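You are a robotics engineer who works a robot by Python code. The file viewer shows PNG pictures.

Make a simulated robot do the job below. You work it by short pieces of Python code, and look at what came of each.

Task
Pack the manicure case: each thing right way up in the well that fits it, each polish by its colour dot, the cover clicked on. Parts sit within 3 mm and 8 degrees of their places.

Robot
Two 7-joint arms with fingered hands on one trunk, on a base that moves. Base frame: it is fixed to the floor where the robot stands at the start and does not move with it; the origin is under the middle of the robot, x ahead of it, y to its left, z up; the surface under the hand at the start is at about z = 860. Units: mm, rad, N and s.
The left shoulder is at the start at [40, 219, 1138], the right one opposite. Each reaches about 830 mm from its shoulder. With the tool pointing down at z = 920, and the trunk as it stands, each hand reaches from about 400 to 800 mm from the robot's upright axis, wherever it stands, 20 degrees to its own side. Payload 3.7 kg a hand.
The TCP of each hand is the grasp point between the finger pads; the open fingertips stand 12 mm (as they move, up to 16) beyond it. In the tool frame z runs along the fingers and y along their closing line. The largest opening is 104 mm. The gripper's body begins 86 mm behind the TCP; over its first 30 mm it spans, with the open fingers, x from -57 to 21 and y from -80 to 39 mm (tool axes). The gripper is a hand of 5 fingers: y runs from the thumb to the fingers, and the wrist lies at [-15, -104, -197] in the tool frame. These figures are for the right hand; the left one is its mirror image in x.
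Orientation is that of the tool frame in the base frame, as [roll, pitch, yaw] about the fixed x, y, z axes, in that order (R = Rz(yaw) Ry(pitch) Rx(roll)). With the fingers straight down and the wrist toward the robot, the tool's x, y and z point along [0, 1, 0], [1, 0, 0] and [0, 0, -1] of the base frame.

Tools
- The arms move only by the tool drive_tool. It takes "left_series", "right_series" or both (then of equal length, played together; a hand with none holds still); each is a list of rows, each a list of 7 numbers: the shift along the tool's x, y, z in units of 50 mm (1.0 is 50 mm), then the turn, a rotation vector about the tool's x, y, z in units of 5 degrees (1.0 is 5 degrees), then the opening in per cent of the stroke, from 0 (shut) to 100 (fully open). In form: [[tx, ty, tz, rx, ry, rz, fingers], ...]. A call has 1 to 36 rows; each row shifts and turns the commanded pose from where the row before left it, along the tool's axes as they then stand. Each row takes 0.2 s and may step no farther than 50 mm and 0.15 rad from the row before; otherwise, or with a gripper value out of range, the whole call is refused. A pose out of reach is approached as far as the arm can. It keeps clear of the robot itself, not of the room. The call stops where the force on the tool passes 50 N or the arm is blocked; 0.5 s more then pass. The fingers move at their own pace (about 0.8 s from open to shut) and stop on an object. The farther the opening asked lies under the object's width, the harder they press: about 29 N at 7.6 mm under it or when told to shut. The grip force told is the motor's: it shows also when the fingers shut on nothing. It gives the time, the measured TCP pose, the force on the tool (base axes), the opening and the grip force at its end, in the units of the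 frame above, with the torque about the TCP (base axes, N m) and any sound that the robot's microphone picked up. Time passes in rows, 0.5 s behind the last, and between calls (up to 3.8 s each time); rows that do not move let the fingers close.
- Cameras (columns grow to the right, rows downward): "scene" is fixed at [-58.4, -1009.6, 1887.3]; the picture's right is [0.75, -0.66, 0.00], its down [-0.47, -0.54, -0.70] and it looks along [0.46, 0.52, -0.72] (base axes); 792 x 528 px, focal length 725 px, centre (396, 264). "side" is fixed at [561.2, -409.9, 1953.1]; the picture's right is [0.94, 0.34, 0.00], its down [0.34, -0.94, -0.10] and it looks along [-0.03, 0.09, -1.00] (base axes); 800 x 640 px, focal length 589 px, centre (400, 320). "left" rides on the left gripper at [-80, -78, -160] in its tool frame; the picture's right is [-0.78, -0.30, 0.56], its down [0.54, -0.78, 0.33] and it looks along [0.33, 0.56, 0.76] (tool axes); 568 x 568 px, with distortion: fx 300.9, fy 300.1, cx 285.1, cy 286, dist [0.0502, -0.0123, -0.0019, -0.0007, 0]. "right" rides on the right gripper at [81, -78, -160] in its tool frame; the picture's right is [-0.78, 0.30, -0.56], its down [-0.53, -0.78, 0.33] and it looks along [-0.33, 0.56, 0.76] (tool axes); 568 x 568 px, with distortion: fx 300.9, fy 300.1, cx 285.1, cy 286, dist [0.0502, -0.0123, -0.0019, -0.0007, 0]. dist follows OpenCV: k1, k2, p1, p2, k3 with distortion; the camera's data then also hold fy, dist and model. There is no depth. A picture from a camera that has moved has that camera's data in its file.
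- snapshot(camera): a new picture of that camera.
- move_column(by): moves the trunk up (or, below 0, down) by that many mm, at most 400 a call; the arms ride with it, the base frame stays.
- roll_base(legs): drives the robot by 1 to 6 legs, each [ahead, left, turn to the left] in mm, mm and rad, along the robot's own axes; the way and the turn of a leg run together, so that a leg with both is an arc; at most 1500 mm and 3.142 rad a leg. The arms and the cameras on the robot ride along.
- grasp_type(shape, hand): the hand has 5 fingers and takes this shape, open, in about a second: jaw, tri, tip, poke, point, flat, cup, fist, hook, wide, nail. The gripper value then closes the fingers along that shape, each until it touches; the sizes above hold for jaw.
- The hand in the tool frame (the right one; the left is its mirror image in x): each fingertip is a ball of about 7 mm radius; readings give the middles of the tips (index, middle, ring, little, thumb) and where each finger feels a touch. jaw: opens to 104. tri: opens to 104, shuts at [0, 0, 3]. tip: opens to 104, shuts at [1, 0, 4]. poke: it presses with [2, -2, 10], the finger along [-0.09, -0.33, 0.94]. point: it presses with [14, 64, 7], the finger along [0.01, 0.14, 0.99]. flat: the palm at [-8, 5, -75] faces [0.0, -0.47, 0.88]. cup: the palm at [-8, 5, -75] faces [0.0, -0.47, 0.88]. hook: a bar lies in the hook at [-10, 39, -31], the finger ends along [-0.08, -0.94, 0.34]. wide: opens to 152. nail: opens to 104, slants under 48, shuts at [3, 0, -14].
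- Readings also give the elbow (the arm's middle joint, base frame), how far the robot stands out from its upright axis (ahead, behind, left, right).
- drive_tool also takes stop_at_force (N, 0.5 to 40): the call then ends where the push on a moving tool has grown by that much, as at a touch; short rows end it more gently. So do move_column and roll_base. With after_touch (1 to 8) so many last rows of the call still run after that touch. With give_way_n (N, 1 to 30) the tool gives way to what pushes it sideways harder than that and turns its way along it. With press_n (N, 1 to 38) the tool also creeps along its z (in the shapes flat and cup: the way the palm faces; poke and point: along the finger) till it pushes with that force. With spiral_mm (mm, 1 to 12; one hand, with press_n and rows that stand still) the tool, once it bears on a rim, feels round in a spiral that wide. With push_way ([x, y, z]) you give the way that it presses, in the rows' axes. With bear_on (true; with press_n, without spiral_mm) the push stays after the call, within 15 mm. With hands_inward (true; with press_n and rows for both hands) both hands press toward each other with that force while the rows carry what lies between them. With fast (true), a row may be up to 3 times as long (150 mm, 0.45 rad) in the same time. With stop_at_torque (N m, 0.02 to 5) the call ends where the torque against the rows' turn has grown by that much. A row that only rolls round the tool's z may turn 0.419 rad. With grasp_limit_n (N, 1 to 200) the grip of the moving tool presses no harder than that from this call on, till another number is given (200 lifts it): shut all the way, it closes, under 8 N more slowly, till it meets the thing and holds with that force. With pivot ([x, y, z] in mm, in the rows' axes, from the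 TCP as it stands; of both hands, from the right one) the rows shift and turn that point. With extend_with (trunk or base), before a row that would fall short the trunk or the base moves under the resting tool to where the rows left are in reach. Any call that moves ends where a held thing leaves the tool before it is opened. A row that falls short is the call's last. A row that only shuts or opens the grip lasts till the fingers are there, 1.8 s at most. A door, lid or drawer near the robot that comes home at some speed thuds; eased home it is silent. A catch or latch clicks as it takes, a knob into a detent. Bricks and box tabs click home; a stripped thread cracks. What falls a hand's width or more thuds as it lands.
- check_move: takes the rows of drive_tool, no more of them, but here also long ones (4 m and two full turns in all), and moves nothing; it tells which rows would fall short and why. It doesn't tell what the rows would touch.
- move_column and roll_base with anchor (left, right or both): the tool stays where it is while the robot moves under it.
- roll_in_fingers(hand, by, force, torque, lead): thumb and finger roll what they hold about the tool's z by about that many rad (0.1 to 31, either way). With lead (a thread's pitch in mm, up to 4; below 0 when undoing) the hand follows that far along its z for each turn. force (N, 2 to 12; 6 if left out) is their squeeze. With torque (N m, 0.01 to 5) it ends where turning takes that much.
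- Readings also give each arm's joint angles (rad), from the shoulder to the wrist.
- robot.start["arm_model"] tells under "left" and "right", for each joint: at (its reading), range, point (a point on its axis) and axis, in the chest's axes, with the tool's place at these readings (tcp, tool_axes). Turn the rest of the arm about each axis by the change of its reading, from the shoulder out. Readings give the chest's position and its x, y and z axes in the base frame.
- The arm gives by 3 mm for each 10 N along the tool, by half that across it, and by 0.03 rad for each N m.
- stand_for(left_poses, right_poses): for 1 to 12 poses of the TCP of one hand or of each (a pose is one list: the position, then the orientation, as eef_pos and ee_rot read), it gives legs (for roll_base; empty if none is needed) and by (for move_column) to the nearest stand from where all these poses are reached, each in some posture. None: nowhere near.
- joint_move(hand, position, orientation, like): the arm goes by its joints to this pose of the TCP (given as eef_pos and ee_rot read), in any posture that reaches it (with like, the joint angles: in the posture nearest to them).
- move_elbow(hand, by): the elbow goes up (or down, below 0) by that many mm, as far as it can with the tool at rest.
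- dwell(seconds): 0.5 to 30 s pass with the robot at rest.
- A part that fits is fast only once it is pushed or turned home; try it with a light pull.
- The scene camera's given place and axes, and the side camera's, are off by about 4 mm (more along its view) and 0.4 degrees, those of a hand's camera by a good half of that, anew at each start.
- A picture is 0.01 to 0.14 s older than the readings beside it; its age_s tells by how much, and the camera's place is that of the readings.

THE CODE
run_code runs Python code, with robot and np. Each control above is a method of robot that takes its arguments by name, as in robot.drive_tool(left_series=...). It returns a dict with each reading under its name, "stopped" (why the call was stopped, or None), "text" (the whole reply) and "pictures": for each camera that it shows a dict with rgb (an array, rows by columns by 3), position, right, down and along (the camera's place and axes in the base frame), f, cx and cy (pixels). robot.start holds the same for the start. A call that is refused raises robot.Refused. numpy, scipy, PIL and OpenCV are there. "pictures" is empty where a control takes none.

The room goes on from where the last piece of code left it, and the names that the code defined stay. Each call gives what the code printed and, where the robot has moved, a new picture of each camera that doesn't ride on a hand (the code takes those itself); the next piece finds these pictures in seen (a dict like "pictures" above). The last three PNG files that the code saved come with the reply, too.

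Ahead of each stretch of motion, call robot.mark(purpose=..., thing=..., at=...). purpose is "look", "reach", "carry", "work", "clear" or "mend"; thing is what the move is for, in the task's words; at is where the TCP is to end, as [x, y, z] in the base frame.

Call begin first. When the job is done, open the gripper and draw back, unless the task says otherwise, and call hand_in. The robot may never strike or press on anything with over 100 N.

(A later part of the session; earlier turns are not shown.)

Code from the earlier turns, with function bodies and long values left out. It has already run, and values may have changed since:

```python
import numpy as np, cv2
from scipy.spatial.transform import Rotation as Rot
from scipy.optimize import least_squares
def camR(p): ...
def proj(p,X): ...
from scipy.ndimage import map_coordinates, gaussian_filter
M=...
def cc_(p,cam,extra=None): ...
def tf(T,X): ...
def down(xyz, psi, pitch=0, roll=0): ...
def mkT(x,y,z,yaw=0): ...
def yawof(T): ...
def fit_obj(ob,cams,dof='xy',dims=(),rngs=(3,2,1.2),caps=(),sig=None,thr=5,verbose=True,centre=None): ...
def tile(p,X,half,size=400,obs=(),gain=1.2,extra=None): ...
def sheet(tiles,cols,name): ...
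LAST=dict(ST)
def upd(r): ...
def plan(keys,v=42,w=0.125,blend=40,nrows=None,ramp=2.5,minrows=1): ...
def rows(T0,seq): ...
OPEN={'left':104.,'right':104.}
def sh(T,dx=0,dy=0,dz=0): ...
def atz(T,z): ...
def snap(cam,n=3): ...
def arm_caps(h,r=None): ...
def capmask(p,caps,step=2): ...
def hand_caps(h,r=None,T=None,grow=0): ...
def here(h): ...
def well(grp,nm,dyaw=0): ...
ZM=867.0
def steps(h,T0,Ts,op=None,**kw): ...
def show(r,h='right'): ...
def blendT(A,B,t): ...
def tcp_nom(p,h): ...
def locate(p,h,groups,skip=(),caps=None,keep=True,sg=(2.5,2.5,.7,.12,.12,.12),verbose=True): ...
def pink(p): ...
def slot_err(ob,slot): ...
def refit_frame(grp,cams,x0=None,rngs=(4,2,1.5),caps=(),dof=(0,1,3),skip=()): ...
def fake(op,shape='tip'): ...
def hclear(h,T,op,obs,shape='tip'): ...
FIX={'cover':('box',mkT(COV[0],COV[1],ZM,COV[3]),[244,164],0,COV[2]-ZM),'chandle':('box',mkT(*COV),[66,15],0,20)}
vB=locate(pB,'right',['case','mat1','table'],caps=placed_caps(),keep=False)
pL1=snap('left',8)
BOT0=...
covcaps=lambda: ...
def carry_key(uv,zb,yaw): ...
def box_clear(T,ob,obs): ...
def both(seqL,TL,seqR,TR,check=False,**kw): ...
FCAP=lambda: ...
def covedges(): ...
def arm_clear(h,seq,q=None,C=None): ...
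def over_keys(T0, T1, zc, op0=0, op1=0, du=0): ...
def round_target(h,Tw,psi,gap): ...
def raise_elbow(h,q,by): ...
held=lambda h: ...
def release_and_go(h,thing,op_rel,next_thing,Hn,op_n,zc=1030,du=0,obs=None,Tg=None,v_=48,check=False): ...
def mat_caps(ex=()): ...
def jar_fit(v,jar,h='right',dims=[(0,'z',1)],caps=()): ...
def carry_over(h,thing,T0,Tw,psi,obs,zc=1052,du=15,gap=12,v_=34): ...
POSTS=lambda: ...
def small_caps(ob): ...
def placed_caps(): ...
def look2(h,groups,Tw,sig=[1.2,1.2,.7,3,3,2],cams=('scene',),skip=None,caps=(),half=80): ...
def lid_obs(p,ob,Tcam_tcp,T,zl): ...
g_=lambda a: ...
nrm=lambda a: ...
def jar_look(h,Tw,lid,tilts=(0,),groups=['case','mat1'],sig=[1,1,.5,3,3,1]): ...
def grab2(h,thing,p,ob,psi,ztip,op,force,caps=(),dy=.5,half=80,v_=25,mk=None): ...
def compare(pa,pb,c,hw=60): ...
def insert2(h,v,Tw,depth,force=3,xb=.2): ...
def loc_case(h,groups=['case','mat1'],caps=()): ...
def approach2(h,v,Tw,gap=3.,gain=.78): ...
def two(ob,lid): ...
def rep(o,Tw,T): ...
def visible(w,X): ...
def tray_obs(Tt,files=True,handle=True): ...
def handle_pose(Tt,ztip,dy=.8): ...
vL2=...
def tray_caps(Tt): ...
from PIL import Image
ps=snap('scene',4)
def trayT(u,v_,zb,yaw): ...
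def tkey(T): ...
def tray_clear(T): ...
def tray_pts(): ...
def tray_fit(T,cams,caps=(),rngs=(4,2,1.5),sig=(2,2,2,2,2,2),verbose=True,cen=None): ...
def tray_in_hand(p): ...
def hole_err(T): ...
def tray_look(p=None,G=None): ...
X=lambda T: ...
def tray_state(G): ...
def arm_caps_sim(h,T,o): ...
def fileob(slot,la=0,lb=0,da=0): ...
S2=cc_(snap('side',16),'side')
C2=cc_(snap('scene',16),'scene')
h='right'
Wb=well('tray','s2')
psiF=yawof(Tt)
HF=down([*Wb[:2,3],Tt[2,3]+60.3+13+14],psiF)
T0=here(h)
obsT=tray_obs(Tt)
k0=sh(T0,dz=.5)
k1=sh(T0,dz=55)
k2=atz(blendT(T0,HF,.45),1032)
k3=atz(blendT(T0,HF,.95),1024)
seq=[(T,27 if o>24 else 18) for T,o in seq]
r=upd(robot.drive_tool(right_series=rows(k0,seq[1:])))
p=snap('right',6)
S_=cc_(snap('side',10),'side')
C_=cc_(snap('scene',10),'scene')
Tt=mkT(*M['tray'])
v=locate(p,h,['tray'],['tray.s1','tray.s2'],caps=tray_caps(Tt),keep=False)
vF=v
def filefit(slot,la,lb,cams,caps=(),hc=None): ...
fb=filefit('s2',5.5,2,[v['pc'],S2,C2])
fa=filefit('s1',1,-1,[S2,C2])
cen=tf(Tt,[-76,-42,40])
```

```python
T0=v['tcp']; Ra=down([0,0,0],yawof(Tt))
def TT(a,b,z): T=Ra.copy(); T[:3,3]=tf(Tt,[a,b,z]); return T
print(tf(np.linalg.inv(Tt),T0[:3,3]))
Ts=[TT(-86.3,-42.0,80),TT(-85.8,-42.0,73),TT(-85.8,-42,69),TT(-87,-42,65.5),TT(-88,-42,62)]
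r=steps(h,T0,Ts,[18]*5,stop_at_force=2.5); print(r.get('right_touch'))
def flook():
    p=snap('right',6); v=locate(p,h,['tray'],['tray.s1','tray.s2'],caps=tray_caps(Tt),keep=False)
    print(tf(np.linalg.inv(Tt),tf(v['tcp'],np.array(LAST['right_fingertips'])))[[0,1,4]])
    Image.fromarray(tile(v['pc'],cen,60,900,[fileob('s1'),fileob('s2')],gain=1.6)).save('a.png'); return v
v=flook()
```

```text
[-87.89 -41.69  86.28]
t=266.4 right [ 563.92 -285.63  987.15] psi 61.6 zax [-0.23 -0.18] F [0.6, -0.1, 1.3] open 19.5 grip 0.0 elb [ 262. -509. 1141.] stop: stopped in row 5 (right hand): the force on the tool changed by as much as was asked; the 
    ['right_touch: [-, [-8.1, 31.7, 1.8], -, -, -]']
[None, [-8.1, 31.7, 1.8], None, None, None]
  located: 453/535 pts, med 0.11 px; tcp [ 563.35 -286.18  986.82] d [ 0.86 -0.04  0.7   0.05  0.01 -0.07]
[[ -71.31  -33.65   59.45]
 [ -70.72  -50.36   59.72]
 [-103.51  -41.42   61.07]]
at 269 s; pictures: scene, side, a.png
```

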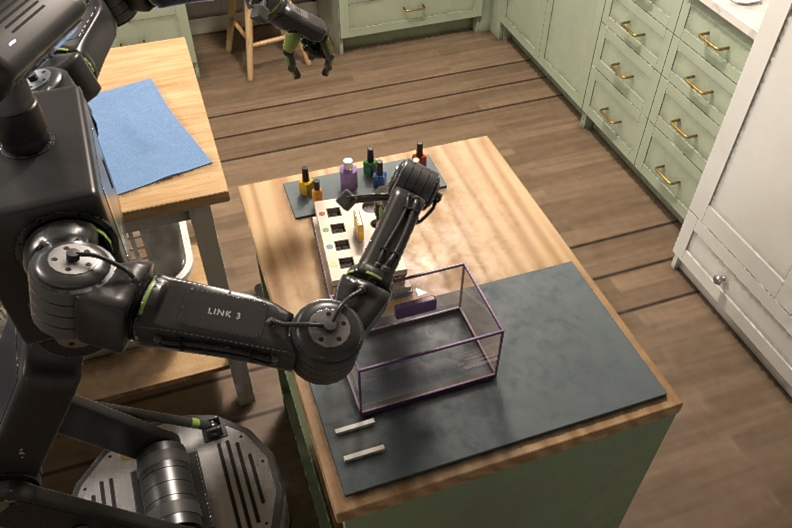

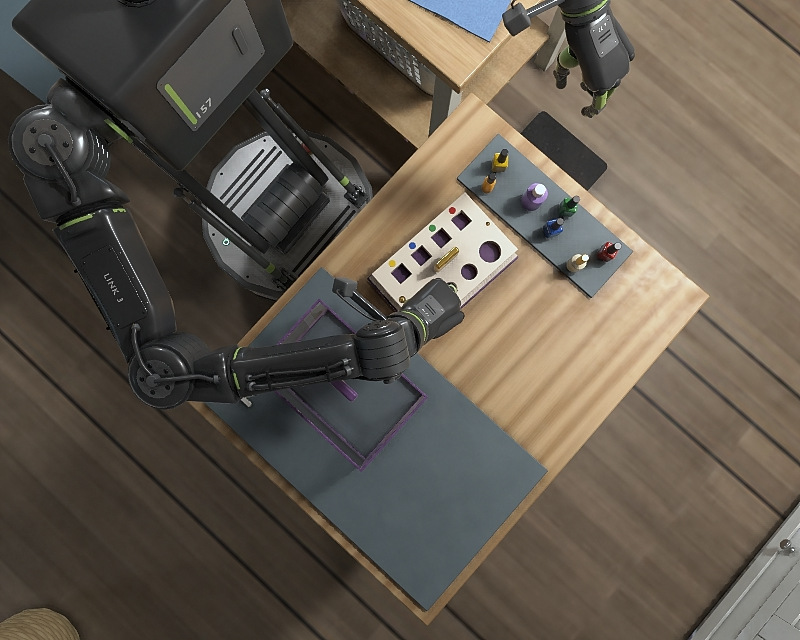

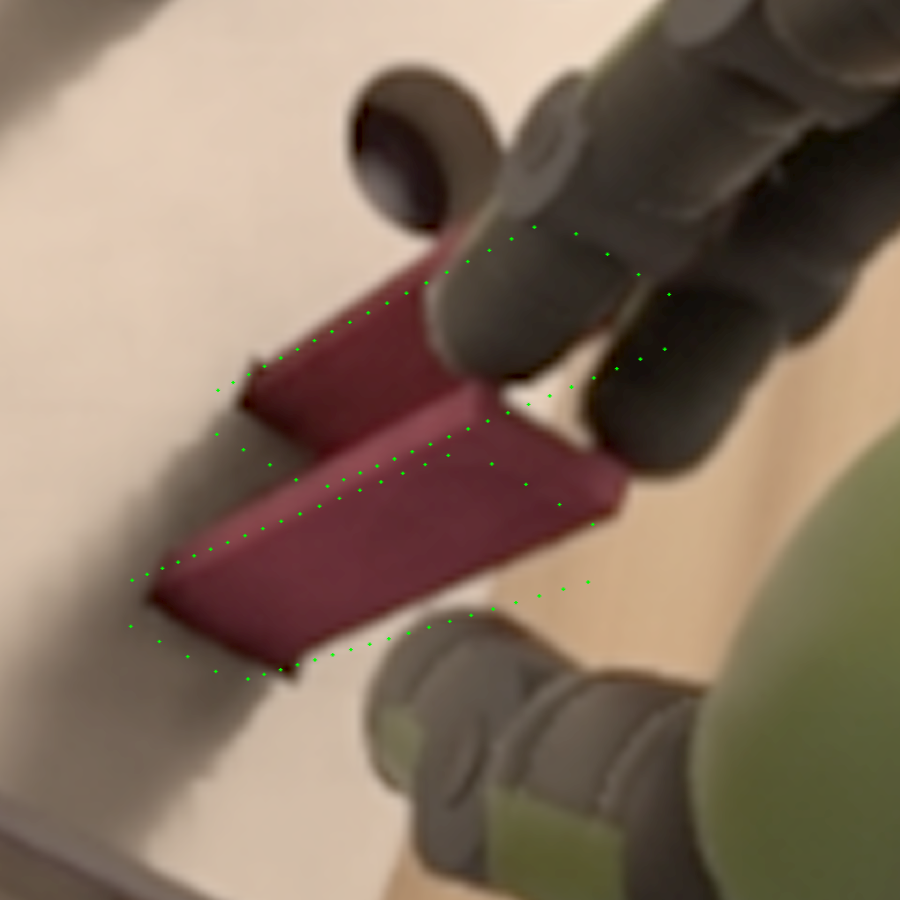

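```python
T0=v['tcp']; print(tf(np.linalg.inv(Tt),T0[:3,3]))
T1=T0.copy(); T1[:3,3]=tf(Tt,[-86.0,-41.9,63.2])
r=steps(h,T0,[T1],[0],grasp_limit_n=2); print(r.get('right_touch'))
v=flook()
```

```text
[-86.49 -41.64  63.55]
t=274.6 right [ 563.45 -286.28  987.22] psi 61.6 zax [-0.13 -0.23] F [-0.5, 0.9, 2.6] open 0.0 grip 2.6 elb [ 262. -509. 1141.] stop: None
    ['right_touch: [[8.7, 1.8, 4.1], [-8.0, 0.6, 5.0], -, -, [0.4, -4.5, 2.8]]']
[[8.7, 1.8, 4.1], [-8.0, 0.6, 5.0], None, None, [0.4, -4.5, 2.8]]
  located: 463/543 pts, med 0.12 px; tcp [ 563.36 -286.2   987.18] d [ 0.76  0.04  0.49  0.01  0.01 -0.07]
[[-79.32 -32.77  59.66]
 [-80.74 -49.67  59.96]
 [-97.22 -41.85  61.59]]
at 275 s; pictures: scene, side, a.png
```

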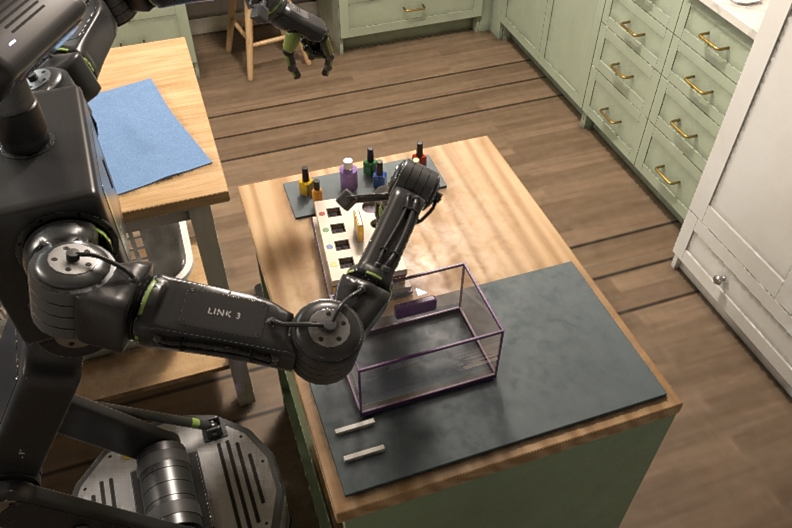

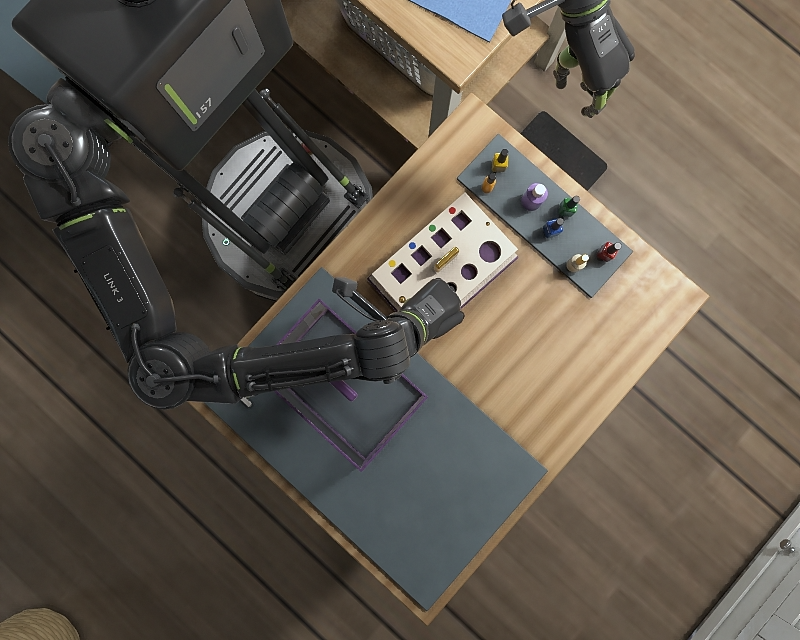

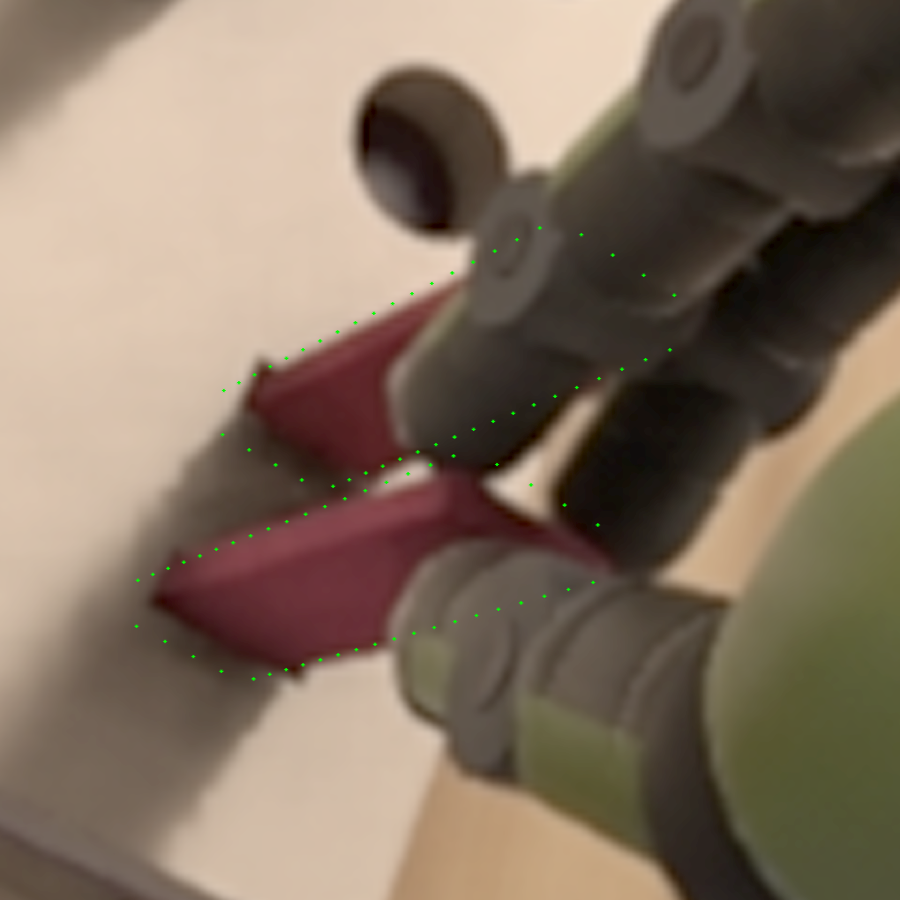

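```python
T0=v['tcp']
robot.mark(purpose='clear',thing='nail file',at=list(map(float,sh(T0,dz=22)[:3,3])))
r=steps(h,T0,[sh(T0,dz=.6),sh(T0,dz=2),sh(T0,dz=5),sh(T0,dz=11),sh(T0,dz=22)],[6.5]*5); print(r.get('right_touch'))
v=flook()
fb=filefit('s2',0,0,[v['pc']],hand_caps(h,T=v['tcp'],grow=1)); fa=filefit('s1',0,0,[v['pc']],hand_caps(h,T=v['tcp'],grow=1))
```

```text
t=276.4 right [ 564.86 -287.4  1007.98] psi 61.5 zax [-0.31 -0.33] F [0.1, -0.4, -0.3] open 4.4 grip 0.2 elb [ 266. -504. 1154.] stop: None
None
  located: 490/555 pts, med 0.11 px; tcp [ 564.62 -286.67 1008.84] d [-1.08  0.5  -0.37 -0.11  0.02 -0.04]
[[-75.74 -34.5   81.21]
 [-74.95 -50.6   82.37]
 [-97.35 -42.68  81.65]]
fA pos [ 564.09 -284.3   946.7 ] yaw 161.0 tilt [-27.25 -50.4 ] d [-0.19  0.17  0.03 -0.38 -1.12] dims [] sd [0.39 0.22 0.4  0.27 0.49] [(0, 29, 0.41)]
  foot (a,b,z) [  0.08   0.11 -13.47] top [-0.17  1.62 60.31] lean a,b (deg) [-0.19  1.17] twist -0.0
fA pos [ 577.09 -263.48  946.64] yaw 18.2 tilt [-27.24 -50.4 ] d [ 0.17 -0.32 -0.   -0.29  0.89] dims [] sd [0.37 0.23 0.4  0.99 1.94] [(0, 23, 0.08)]
  foot (a,b,z) [ -0.28  -0.23 -13.5 ] top [ 0.6  -1.06 60.29] lean a,b (deg) [ 0.68 -0.65] twist -0.0
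at 276 s; pictures: scene, side, a.png
```

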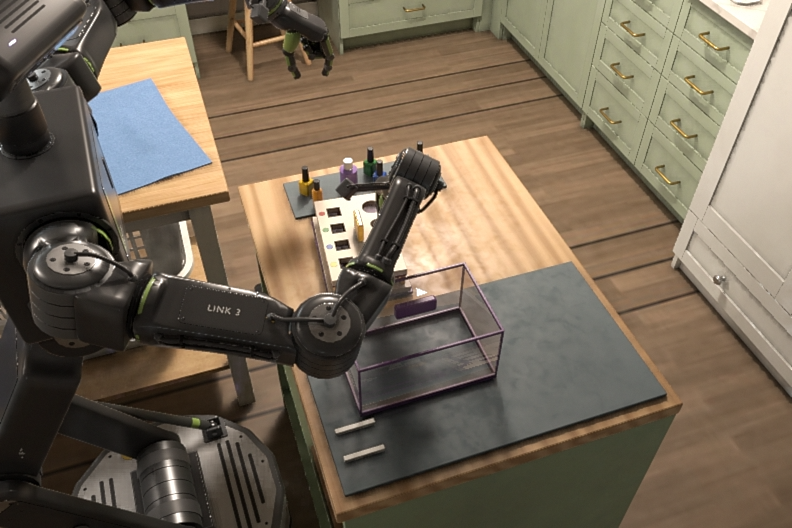

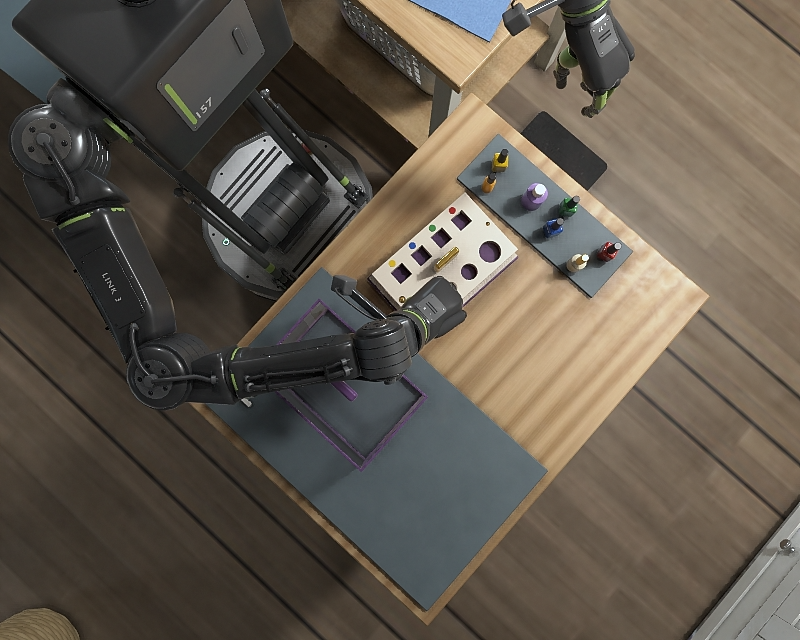

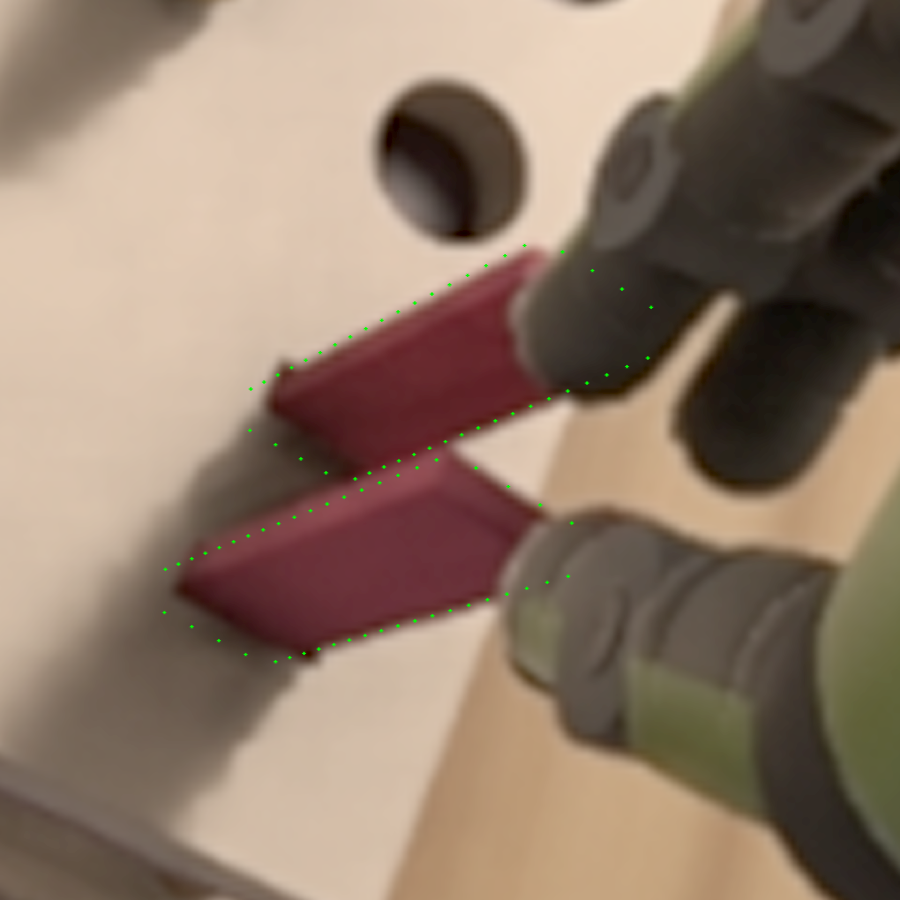

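```python
S3=cc_(snap('side',20),'side'); C3=cc_(ps,'scene')
camsB=[S3,C3,vF['pc'],vL2['pc'],vB['pc'],cc_(pL1,'left')]
ts=[]
for k,xy in BOT0.items():
    for c in camsB:
        Xc=np.array([*xy,900.]); d=np.linalg.norm(Xc-c['position']); ts.append(tile(c,Xc,max(8,int(48*c['f']/d*(1.25 if 'dist' in c else 1))),270,gain=1.4))
sheet(ts,6,'a.png'); print(list(BOT0))
```

```text
['yellow', 'oil', 'rem', 'green', 'blue', 'top', 'red']
at 276 s; pictures: a.png
```

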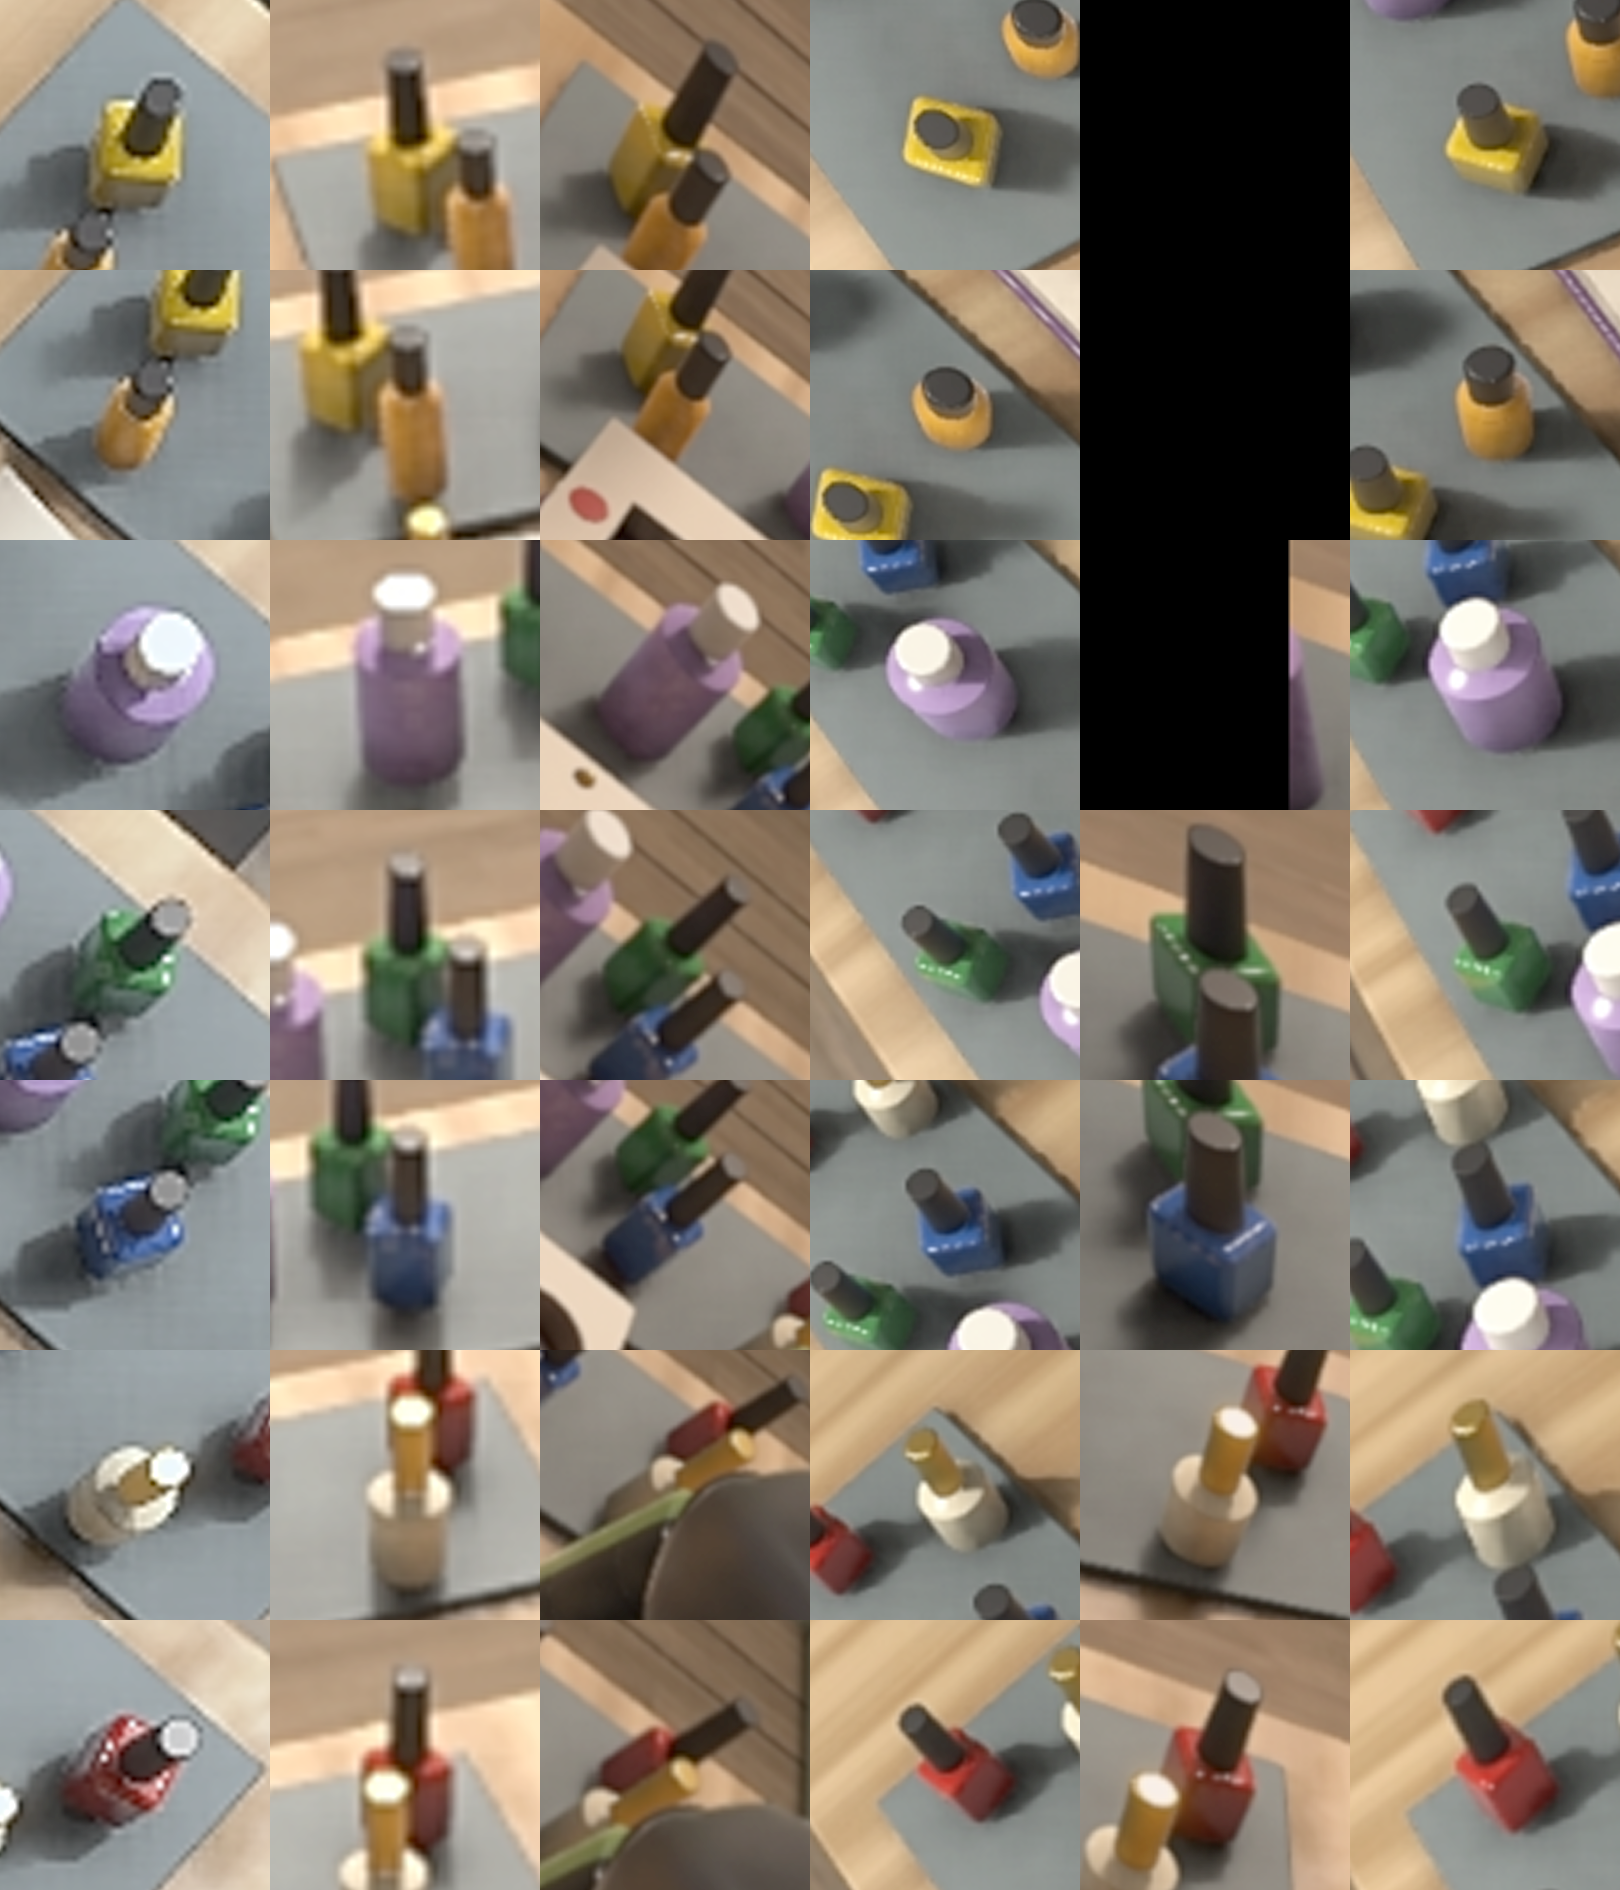

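```python
def ring(w,rc,z,n=5):
    if rc is None: a=np.linspace(0,2*np.pi,40,endpoint=False); return np.c_[w/2*np.cos(a),w/2*np.sin(a),np.full(40,z)]
    P=[]
    for k in range(4):
        a=np.radians(90*k+np.linspace(0,90,n)); c=(w/2-rc)*np.sqrt(2)*np.array([np.cos(np.radians(45+90*k)),np.sin(np.radians(45+90*k))]); P.append(c+rc*np.c_[np.cos(a),np.sin(a)])
    P=np.concatenate(P); return np.c_[P,np.full(len(P),z)]
# shape: w0,zt,w1,hb,rc,d0,d1,H
def bparts(b):
    w0,zt,w1,hb,rc,d0,d1,H=b['s']; rc=max(rc,.3) if b['sq'] else None
    body=np.r_[ring(w0,rc,0),ring(w1,rc,zt),ring(w1,rc,hb-1.5),ring(w1-2,rc,hb)] if b['sq'] else np.r_[ring(w0,None,0),ring(w1,None,zt),ring(w1,None,hb-.6),ring(w1-1,None,hb)]
    return [body,np.r_[ring(d0,None,hb),ring(d1,None,H-.6),ring(d1-1,None,H)]]
def hull(p,X):
    u=proj(p,X); i=cv2.convexHull(u.astype(np.float32),returnPoints=False)[:,0]; u=u[i]; e=np.roll(u,-1,0)-u; L=np.linalg.norm(e,axis=1); k=L>1e-4
    n=np.c_[e[:,1],-e[:,0]]/np.maximum(L,1e-9)[:,None]; n*=np.sign(((u-u.mean(0))*n).sum())
    return u[k],e[k],n[k],L[k]
def hdist(Hh,q): return (q@Hh[2].T-(Hh[0]*Hh[2]).sum(1)).max(1)
def hsample(Hh,step):
    u,e,n,L=Hh; s=np.r_[0,np.cumsum(L)]; t=np.arange(step/2,s[-1],step); i=np.searchsorted(s,t)-1; return u[i]+e[i]*((t-s[i])/L[i])[:,None],n[i]
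def meas2(img,uv,n,rng,thr):
    t=np.c_[n[:,1],-n[:,0]]; s=np.arange(-rng-1,rng+1.01,.2); prof=0
    for k in (-.7,0,.7):
        q=uv[:,None,:]+n[:,None,:]*s[None,:,None]+k*t[:,None,:]; prof=prof+np.stack([map_coordinates(img[...,c],[q[...,1],q[...,0]],order=1,mode='nearest') for c in range(3)],-1)/3
    g=np.linalg.norm(prof[:,6:]-prof[:,:-6],axis=-1)/1.2; ss=s[3:-3]; i=np.argmax(g*np.exp(-.5*(ss/rng)**2),1); out=np.zeros(len(uv)); ok=np.zeros(len(uv),bool)
    for j in range(len(uv)):
        a=i[j]
        while a+1<len(ss) and g[j,a+1]>g[j,a]: a+=1
        while a>0 and g[j,a-1]>g[j,a]: a-=1
        lo=hi=a
        while lo>0 and g[j,lo-1]>.6*g[j,a] and a-lo<6: lo-=1
        while hi<len(ss)-1 and g[j,hi+1]>.6*g[j,a] and hi-a<6: hi+=1
        w=g[j,lo:hi+1]-.6*g[j,a]+1e-9; out[j]=(w*ss[lo:hi+1]).sum()/w.sum(); ok[j]=g[j,a]>thr and abs(out[j])<rng
    H,W=img.shape[:2]; ok&=(uv[:,0]>3)&(uv[:,0]<W-4)&(uv[:,1]>3)&(uv[:,1]<H-4)
    return uv+n*out[:,None],ok
def bobs(b,p,rng,others=(),mask=None,thr=5,zcut=None):
    if '_g' not in p: p['_g']=gaussian_filter(p['rgb'].astype(np.float32),(.4,.4,0))
    c=(b['T'][:3,3]+[0,0,30]-p['position'])@camR(p).T
    if c[2]<30 or np.hypot(c[0],c[1])>1.35*c[2]: return []
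    P=bparts(b); Hs=[hull(p,tf(b['T'],V)) for V in P]; out=[]; d=np.linalg.norm(b['T'][:2,3]-p['position'][:2])
    Ho=[hull(p,tf(o['T'],V)) for o in others if np.linalg.norm(o['T'][:2,3]-p['position'][:2])<d+5 and ((o['T'][:3,3]-p['position'])@p['along'])>.55*np.linalg.norm(o['T'][:3,3]-p['position']) for V in bparts(o)]
    for k,Hh in enumerate(Hs):
        uv,n=hsample(Hh,1.6); q,ok=meas2(p['_g'],uv,n,rng*(1 if 'dist' in p else .7),thr)
        if k==0: ok&=hdist(Hs[1],uv)>1.5
        for H2 in Ho: ok&=hdist(H2,uv)>1.5
        if zcut is not None and k==0:
            V=tf(b['T'],P[0]); rim=tf(b['T'],ring(b['s'][2],b['s'][4] if b['sq'] else None,zcut)); ok&=hdist(hull(p,np.r_[V[P[0][:,2]>zcut],rim]),uv)<.3
        if mask is not None: ui=np.clip(np.round(q).astype(int),0,[mask.shape[1]-1,mask.shape[0]-1]); ok&=mask[ui[:,1],ui[:,0]]
        if ok.any(): out.append((k,q[ok]))
    return out
def bmove(T0,x,cen=None):
    cen=T0[:3,3] if cen is None else cen; R=Rot.from_rotvec(np.radians(x[3:])).as_matrix(); T=T0.copy(); T[:3,:3]=R@T0[:3,:3]; T[:3,3]=cen+R@(T0[:3,3]-cen)+x[:3]; return T
def bfit(b,cams,dof='xyw',sidx=(),masks=None,others=(),rngs=(3,2,1.2),sig=(3,3,2,4,4,10),cen=None,verbose=True,zcut=None):
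    b=dict(b,s=np.array(b['s'],float)); T0=b['T'].copy(); s0=b['s'].copy(); dof=[c for c in dof if c!='w' or b['sq']]; idx=['xyzrpw'.index(c) for c in dof]; sidx=list(sidx); masks=masks or [None]*len(cams)
    x=np.zeros(len(idx)+len(sidx)); sg=np.r_[np.array(sig,float)[idx],[3.]*len(sidx)]
    def ap(x):
        v_=np.zeros(6); v_[idx]=x[:len(idx)]; b['T']=bmove(T0,v_,cen); b['s']=s0.copy(); b['s'][sidx]+=x[len(idx):]
    for rng in rngs:
        ap(x); ob=[(ci,k,q) for ci,(p,m_) in enumerate(zip(cams,masks)) for k,q in bobs(b,p,rng,others,m_,zcut=zcut)]
        def res(x,raw=False):
            ap(x); P=[tf(b['T'],V) for V in bparts(b)]; r=[hdist(hull(cams[ci],P[k]),q) for ci,k,q in ob]
            if raw: return r
            r=np.concatenate(r)/(.3 if rng<2.5 else .8); return np.r_[np.sign(r)*np.sqrt(np.log1p(r*r))*.5,x/sg]
        s=least_squares(res,x,max_nfev=25,diff_step=None,x_scale=1.,jac='2-point'); x=s.x
    r=res(x,True); ra=np.concatenate(r); b['score']=int((np.abs(ra)<.4).sum()); b['n']=len(ra); b['sd']=np.sqrt(np.diag(np.linalg.inv(s.jac.T@s.jac)))
    if verbose: print(' ',b['name'],b['T'][:3,3],'yaw %.1f'%yawof(b['T']),'tilt',np.degrees(b['T'][:2,2]),'%d/%d med %.2f'%(b['score'],len(ra),np.median(np.abs(ra))),'sd',b['sd'][:len(idx)],*(['s',b['s']] if sidx else []))
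    return b
def btile(p,b,half=None,size=300,gain=1.4,extra=None,bs=()):
    Xc=b['T'][:3,3]+[0,0,32]; d=np.linalg.norm(Xc-p['position']); half=half or max(8,int(48*p['f']/d*(1.25 if 'dist' in p else 1)))
    im=tile(p,Xc,half,size,gain=gain,extra=extra); c=proj(p,Xc); x0,y0=int(c[0]-half),int(c[1]-half); s=size/(2*half)
    for o in [b,*bs]:
      for V in bparts(o):
        for q in hsample(hull(p,tf(o['T'],V)),max(1.6,7/s))[0]:
            if np.all(np.abs(q)<3000): cv2.circle(im,(int(((q[0]-x0+.5)*s-.5)*16),int(((q[1]-y0+.5)*s-.5)*16)),14,(0,255,0) if o['name']!='green' else (255,0,255),-1,cv2.LINE_AA,4)
    return im
SH0=dict(pol=[20,12,25,36,3,14,11.5,67],oil=[16,10,20,48,0,13,13,68],rem=[33,10,37,53,0,20,20,72],top=[23,10,27,38,0,13,13,68])
B={k:dict(name=k,sq=k not in SH0,s=np.array(SH0.get(k,SH0['pol']),float),T=mkT(*xy,ZM,0)) for k,xy in BOT0.items()}
cB=[S3,C3,vL2['pc'],vB['pc'],cc_(pL1,'left'),vF['pc']]
mB=[None,None,None,None,None,capmask(vF['pc'],hand_caps('right',T=vF['tcp'],r=fake(19,'tri'),grow=4)+[(tf(Tt,[105,-65,-9]),tf(Tt,[105,65,-9]),14),(tf(Tt,[85,-65,-9]),tf(Tt,[85,65,-9]),16)],4)]
import time; t0=time.time()
for k in B:
    oth=[B[j] for j in B if j!=k]; best=None
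    for yw in ((0,22,45,67) if B[k]['sq'] else (0,)):
        o=bfit(dict(B[k],T=mkT(*BOT0[k],ZM,yw)),cB,'xyw',(),mB,oth,(4,3),verbose=False)
        if best is None or o['score']>best['score']: best=o
    B[k]=bfit(best,cB,'xyw',[0,1,2,3,5,6,7]+([4] if best['sq'] else []),mB,oth,(3,2,1.5,1.2))
print(time.time()-t0)
sheet([btile(c,B[k],size=270) for k in B for c in cB],6,'a.png')
```

```text
yellow [601.86  29.92 867.  ] yaw 18.5 tilt [0. 0.] 224/343 med 0.26 sd [0.09 0.09 0.94] s [19.39  9.03 24.82 35.13  2.97 14.88 12.63 69.67]
  oil [595.48 -18.26 867.  ] yaw 0.0 tilt [0. 0.] 180/302 med 0.30 sd [0.08 0.11] s [16.58  7.13 20.81 45.71  0.   12.75 13.78 66.78]
  rem [682.76 -14.29 867.  ] yaw 0.0 tilt [0. 0.] 293/472 med 0.27 sd [0.08 0.09] s [35.93  8.23 37.19 53.7   0.   18.7  20.1  73.29]
  green [749.71  -7.95 867.  ] yaw 10.9 tilt [0. 0.] 261/415 med 0.29 sd [0.08 0.13 1.16] s [21.89 10.09 23.51 35.14  0.3  14.95 12.56 70.63]
  blue [735.32 -55.98 867.  ] yaw 34.9 tilt [0. 0.] 268/450 med 0.30 sd [0.08 0.1  1.03] s [22.84 11.28 24.79 35.36  2.11 14.67 11.08 70.99]
  top [ 797.09 -103.25  867.  ] yaw 0.0 tilt [0. 0.] 232/344 med 0.25 sd [0.11 0.11] s [21.06  3.56 27.31 37.2   0.   12.9  13.63 69.5 ]
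  red [844.44 -63.49 867.  ] yaw -11.6 tilt [0. 0.] 250/364 med 0.24 sd [0.13 0.11 1.29] s [20.19  9.36 23.54 35.81  0.3  14.74 12.52 69.77]
28.88774609565735
at 276 s; pictures: a.png
```

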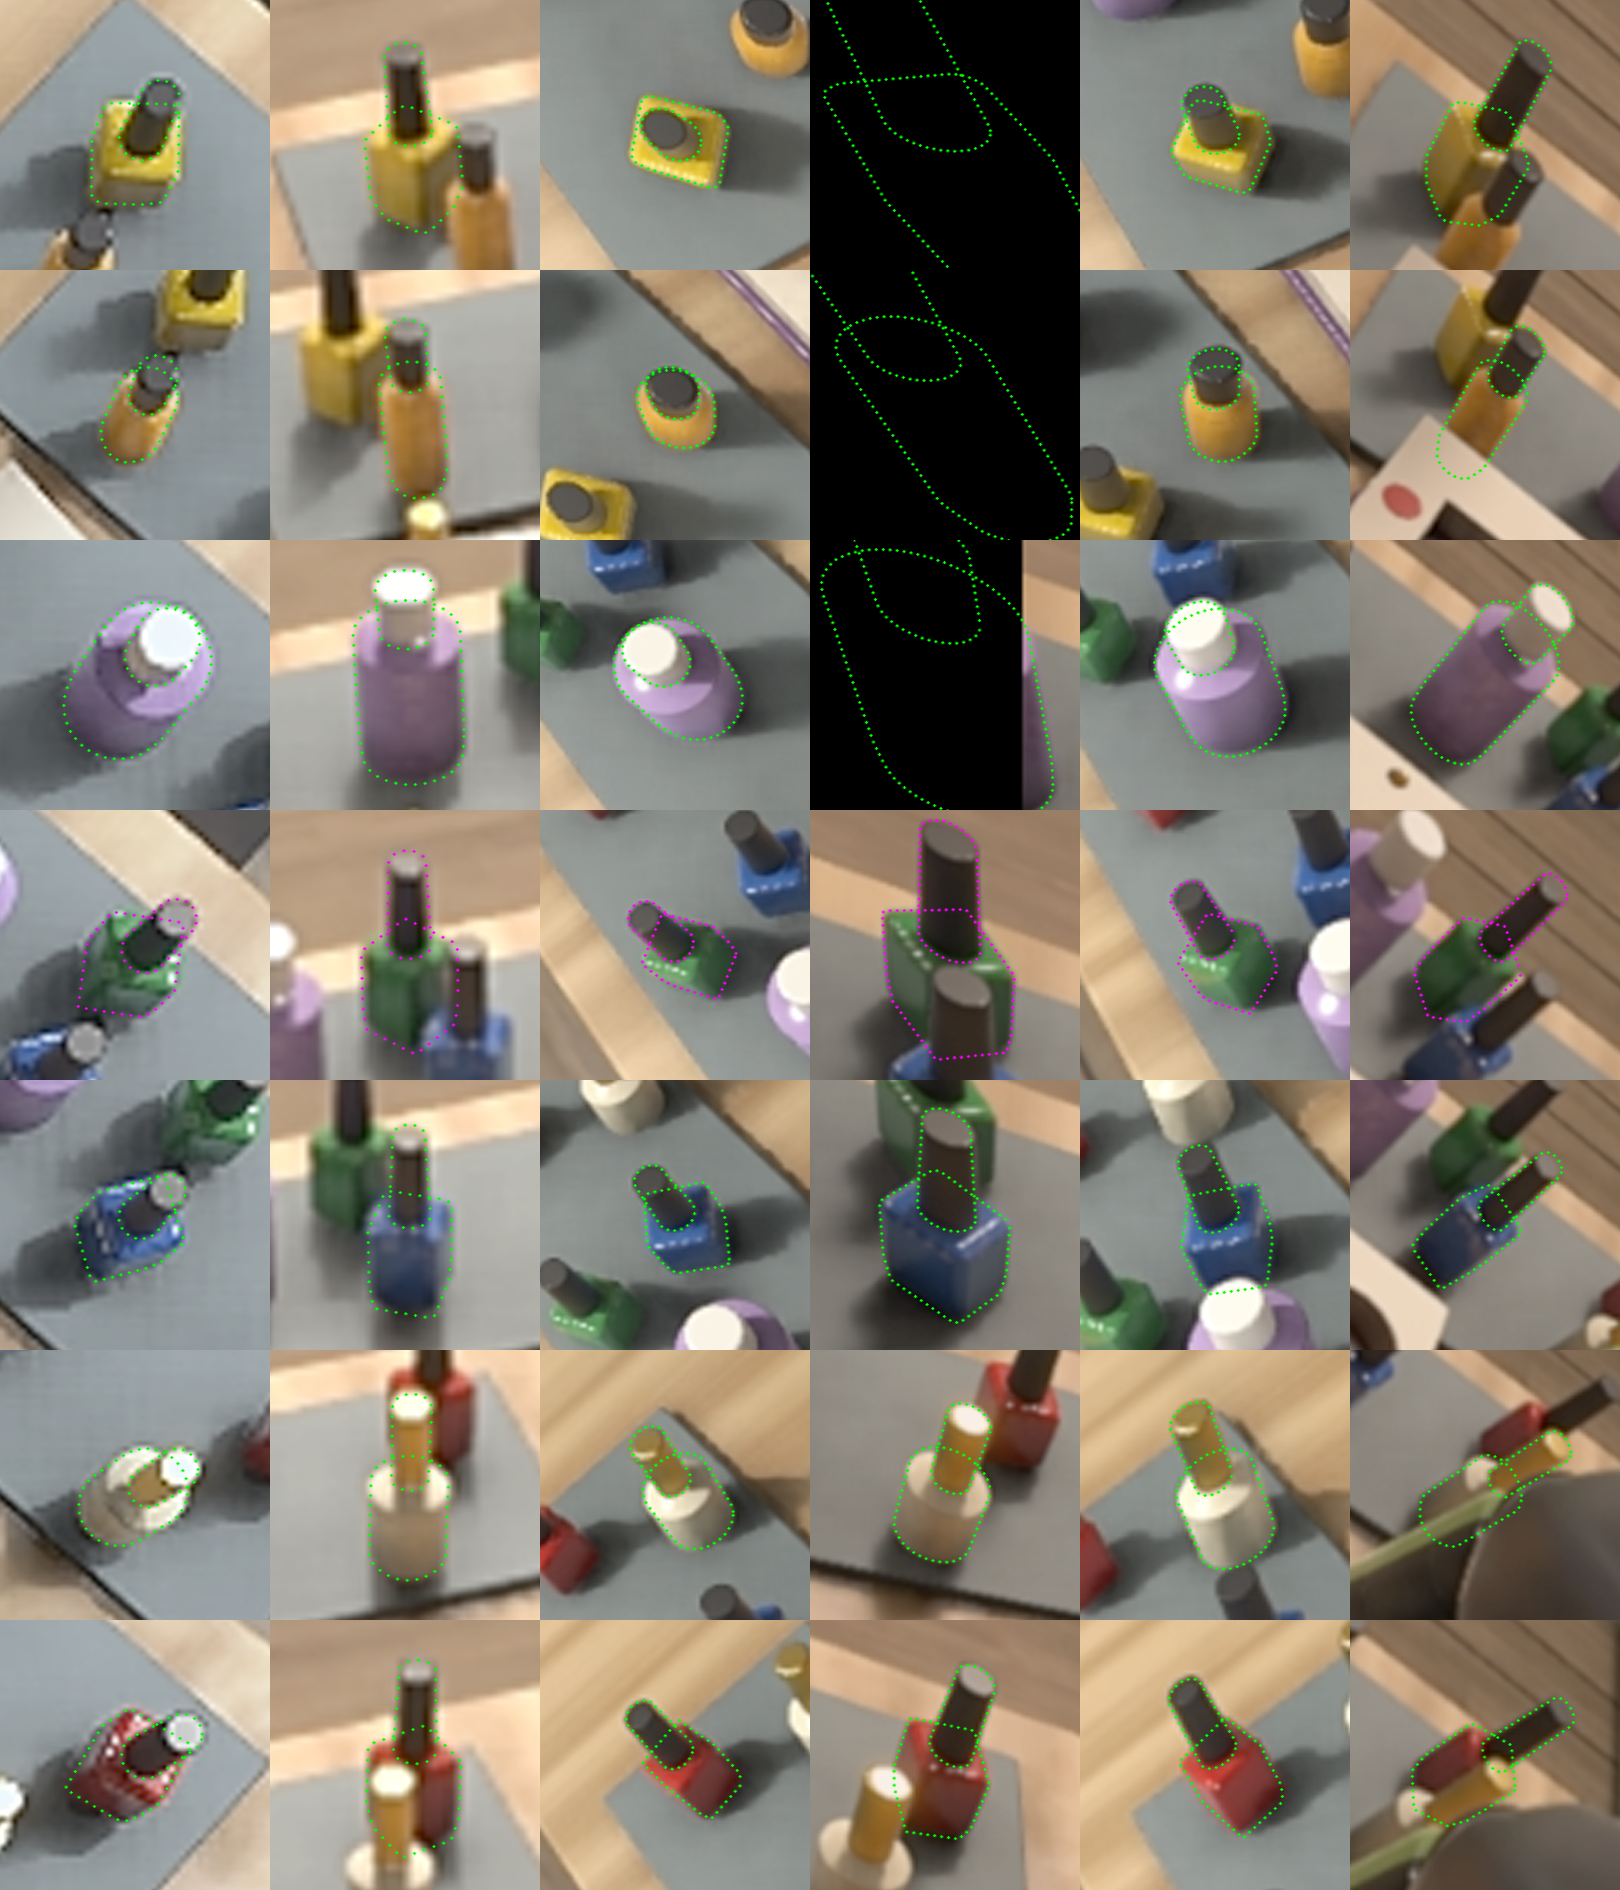

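```python
for k in B:
    if B[k]['sq']: B[k]['s']=np.array([20.8,9.5,24.8,35.3,2.8,14.8,12.3,70.2])
B['oil']['s']=np.array([16.6,7.1,20.4,45.7,0,13.3,13.3,66.6]); B['rem']['s']=np.array([34.5,7,37.2,53.7,0,19.6,19.6,73.2]); B['top']['s']=np.array([22,5,27.2,37.2,0,13.2,13.2,69.4])
for k in B: B[k]=bfit(B[k],cB,'xyw',(),mB,[B[j] for j in B if j!=k],(2,1.5,1.2))
def capsil(p,caps,c,half,size=900):
    im=tile(p,c,half,size,gain=1.6); cc=proj(p,c); x0,y0=int(cc[0]-half),int(cc[1]-half); s=size/(2*half)
    U=np.random.RandomState(0).randn(300,3); U/=np.linalg.norm(U,axis=1,keepdims=True)
    for A,B_,r_ in caps:
        Hh=hull(p,np.r_[A+U*r_,B_+U*r_]); cv2.polylines(im,[((Hh[0]-[x0,y0]+.5)*s).astype(np.int32)],True,(0,255,255),1,cv2.LINE_AA)
    return im
TL=here('left'); print(LAST['left_fingertips'],LAST['left_joint angles'],TL[:3,3])
C4=cc_(snap('scene',16),'scene'); cp=hand_caps('left',T=TL); cp=cp[:2]+cp[8:11]
pl=snap('left',4)
sheet([capsil(C4,cp,TL[:3,3]+[0,0,35],38,640),capsil(S3,cp,TL[:3,3]+[0,0,35],50,640),capsil(cc_(pl,'left'),[(tf(tcp_nom(pl,'left')@np.linalg.inv(TL),a),tf(tcp_nom(pl,'left')@np.linalg.inv(TL),b),r_) for a,b,r_ in cp],TL[:3,3]+[0,0,25],130,640)],3,'a.png')
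```

```text
yellow [601.88  29.91 867.  ] yaw 18.5 tilt [0. 0.] 212/339 med 0.29 sd [0.08 0.09 0.92]
  oil [595.51 -18.3  867.  ] yaw 0.0 tilt [0. 0.] 167/297 med 0.35 sd [0.09 0.1 ]
  rem [682.75 -14.38 867.  ] yaw 0.0 tilt [0. 0.] 276/467 med 0.30 sd [0.07 0.09]
  green [749.67  -7.96 867.  ] yaw 12.1 tilt [0. 0.] 234/403 med 0.33 sd [0.08 0.12 1.25]
  blue [735.27 -55.86 867.  ] yaw 35.5 tilt [0. 0.] 232/442 med 0.38 sd [0.09 0.1  1.12]
  top [ 797.08 -103.26  867.  ] yaw 0.0 tilt [0. 0.] 213/339 med 0.30 sd [0.1 0.1]
  red [844.45 -63.45 867.  ] yaw -11.2 tilt [0. 0.] 248/366 med 0.26 sd [0.11 0.1  1.21]
[[-0.1, 27.2, 3.6], [8.5, -4.0, -46.6], [24.8, -7.0, -56.3], [36.4, -7.5, -61.2], [0.4, -27.8, 3.4]] [1.798, 1.208, -1.497, 1.85, 1.429, -1.244, 0.497] [ 664.33   66.54 1119.74]
at 276 s; pictures: a.png
```

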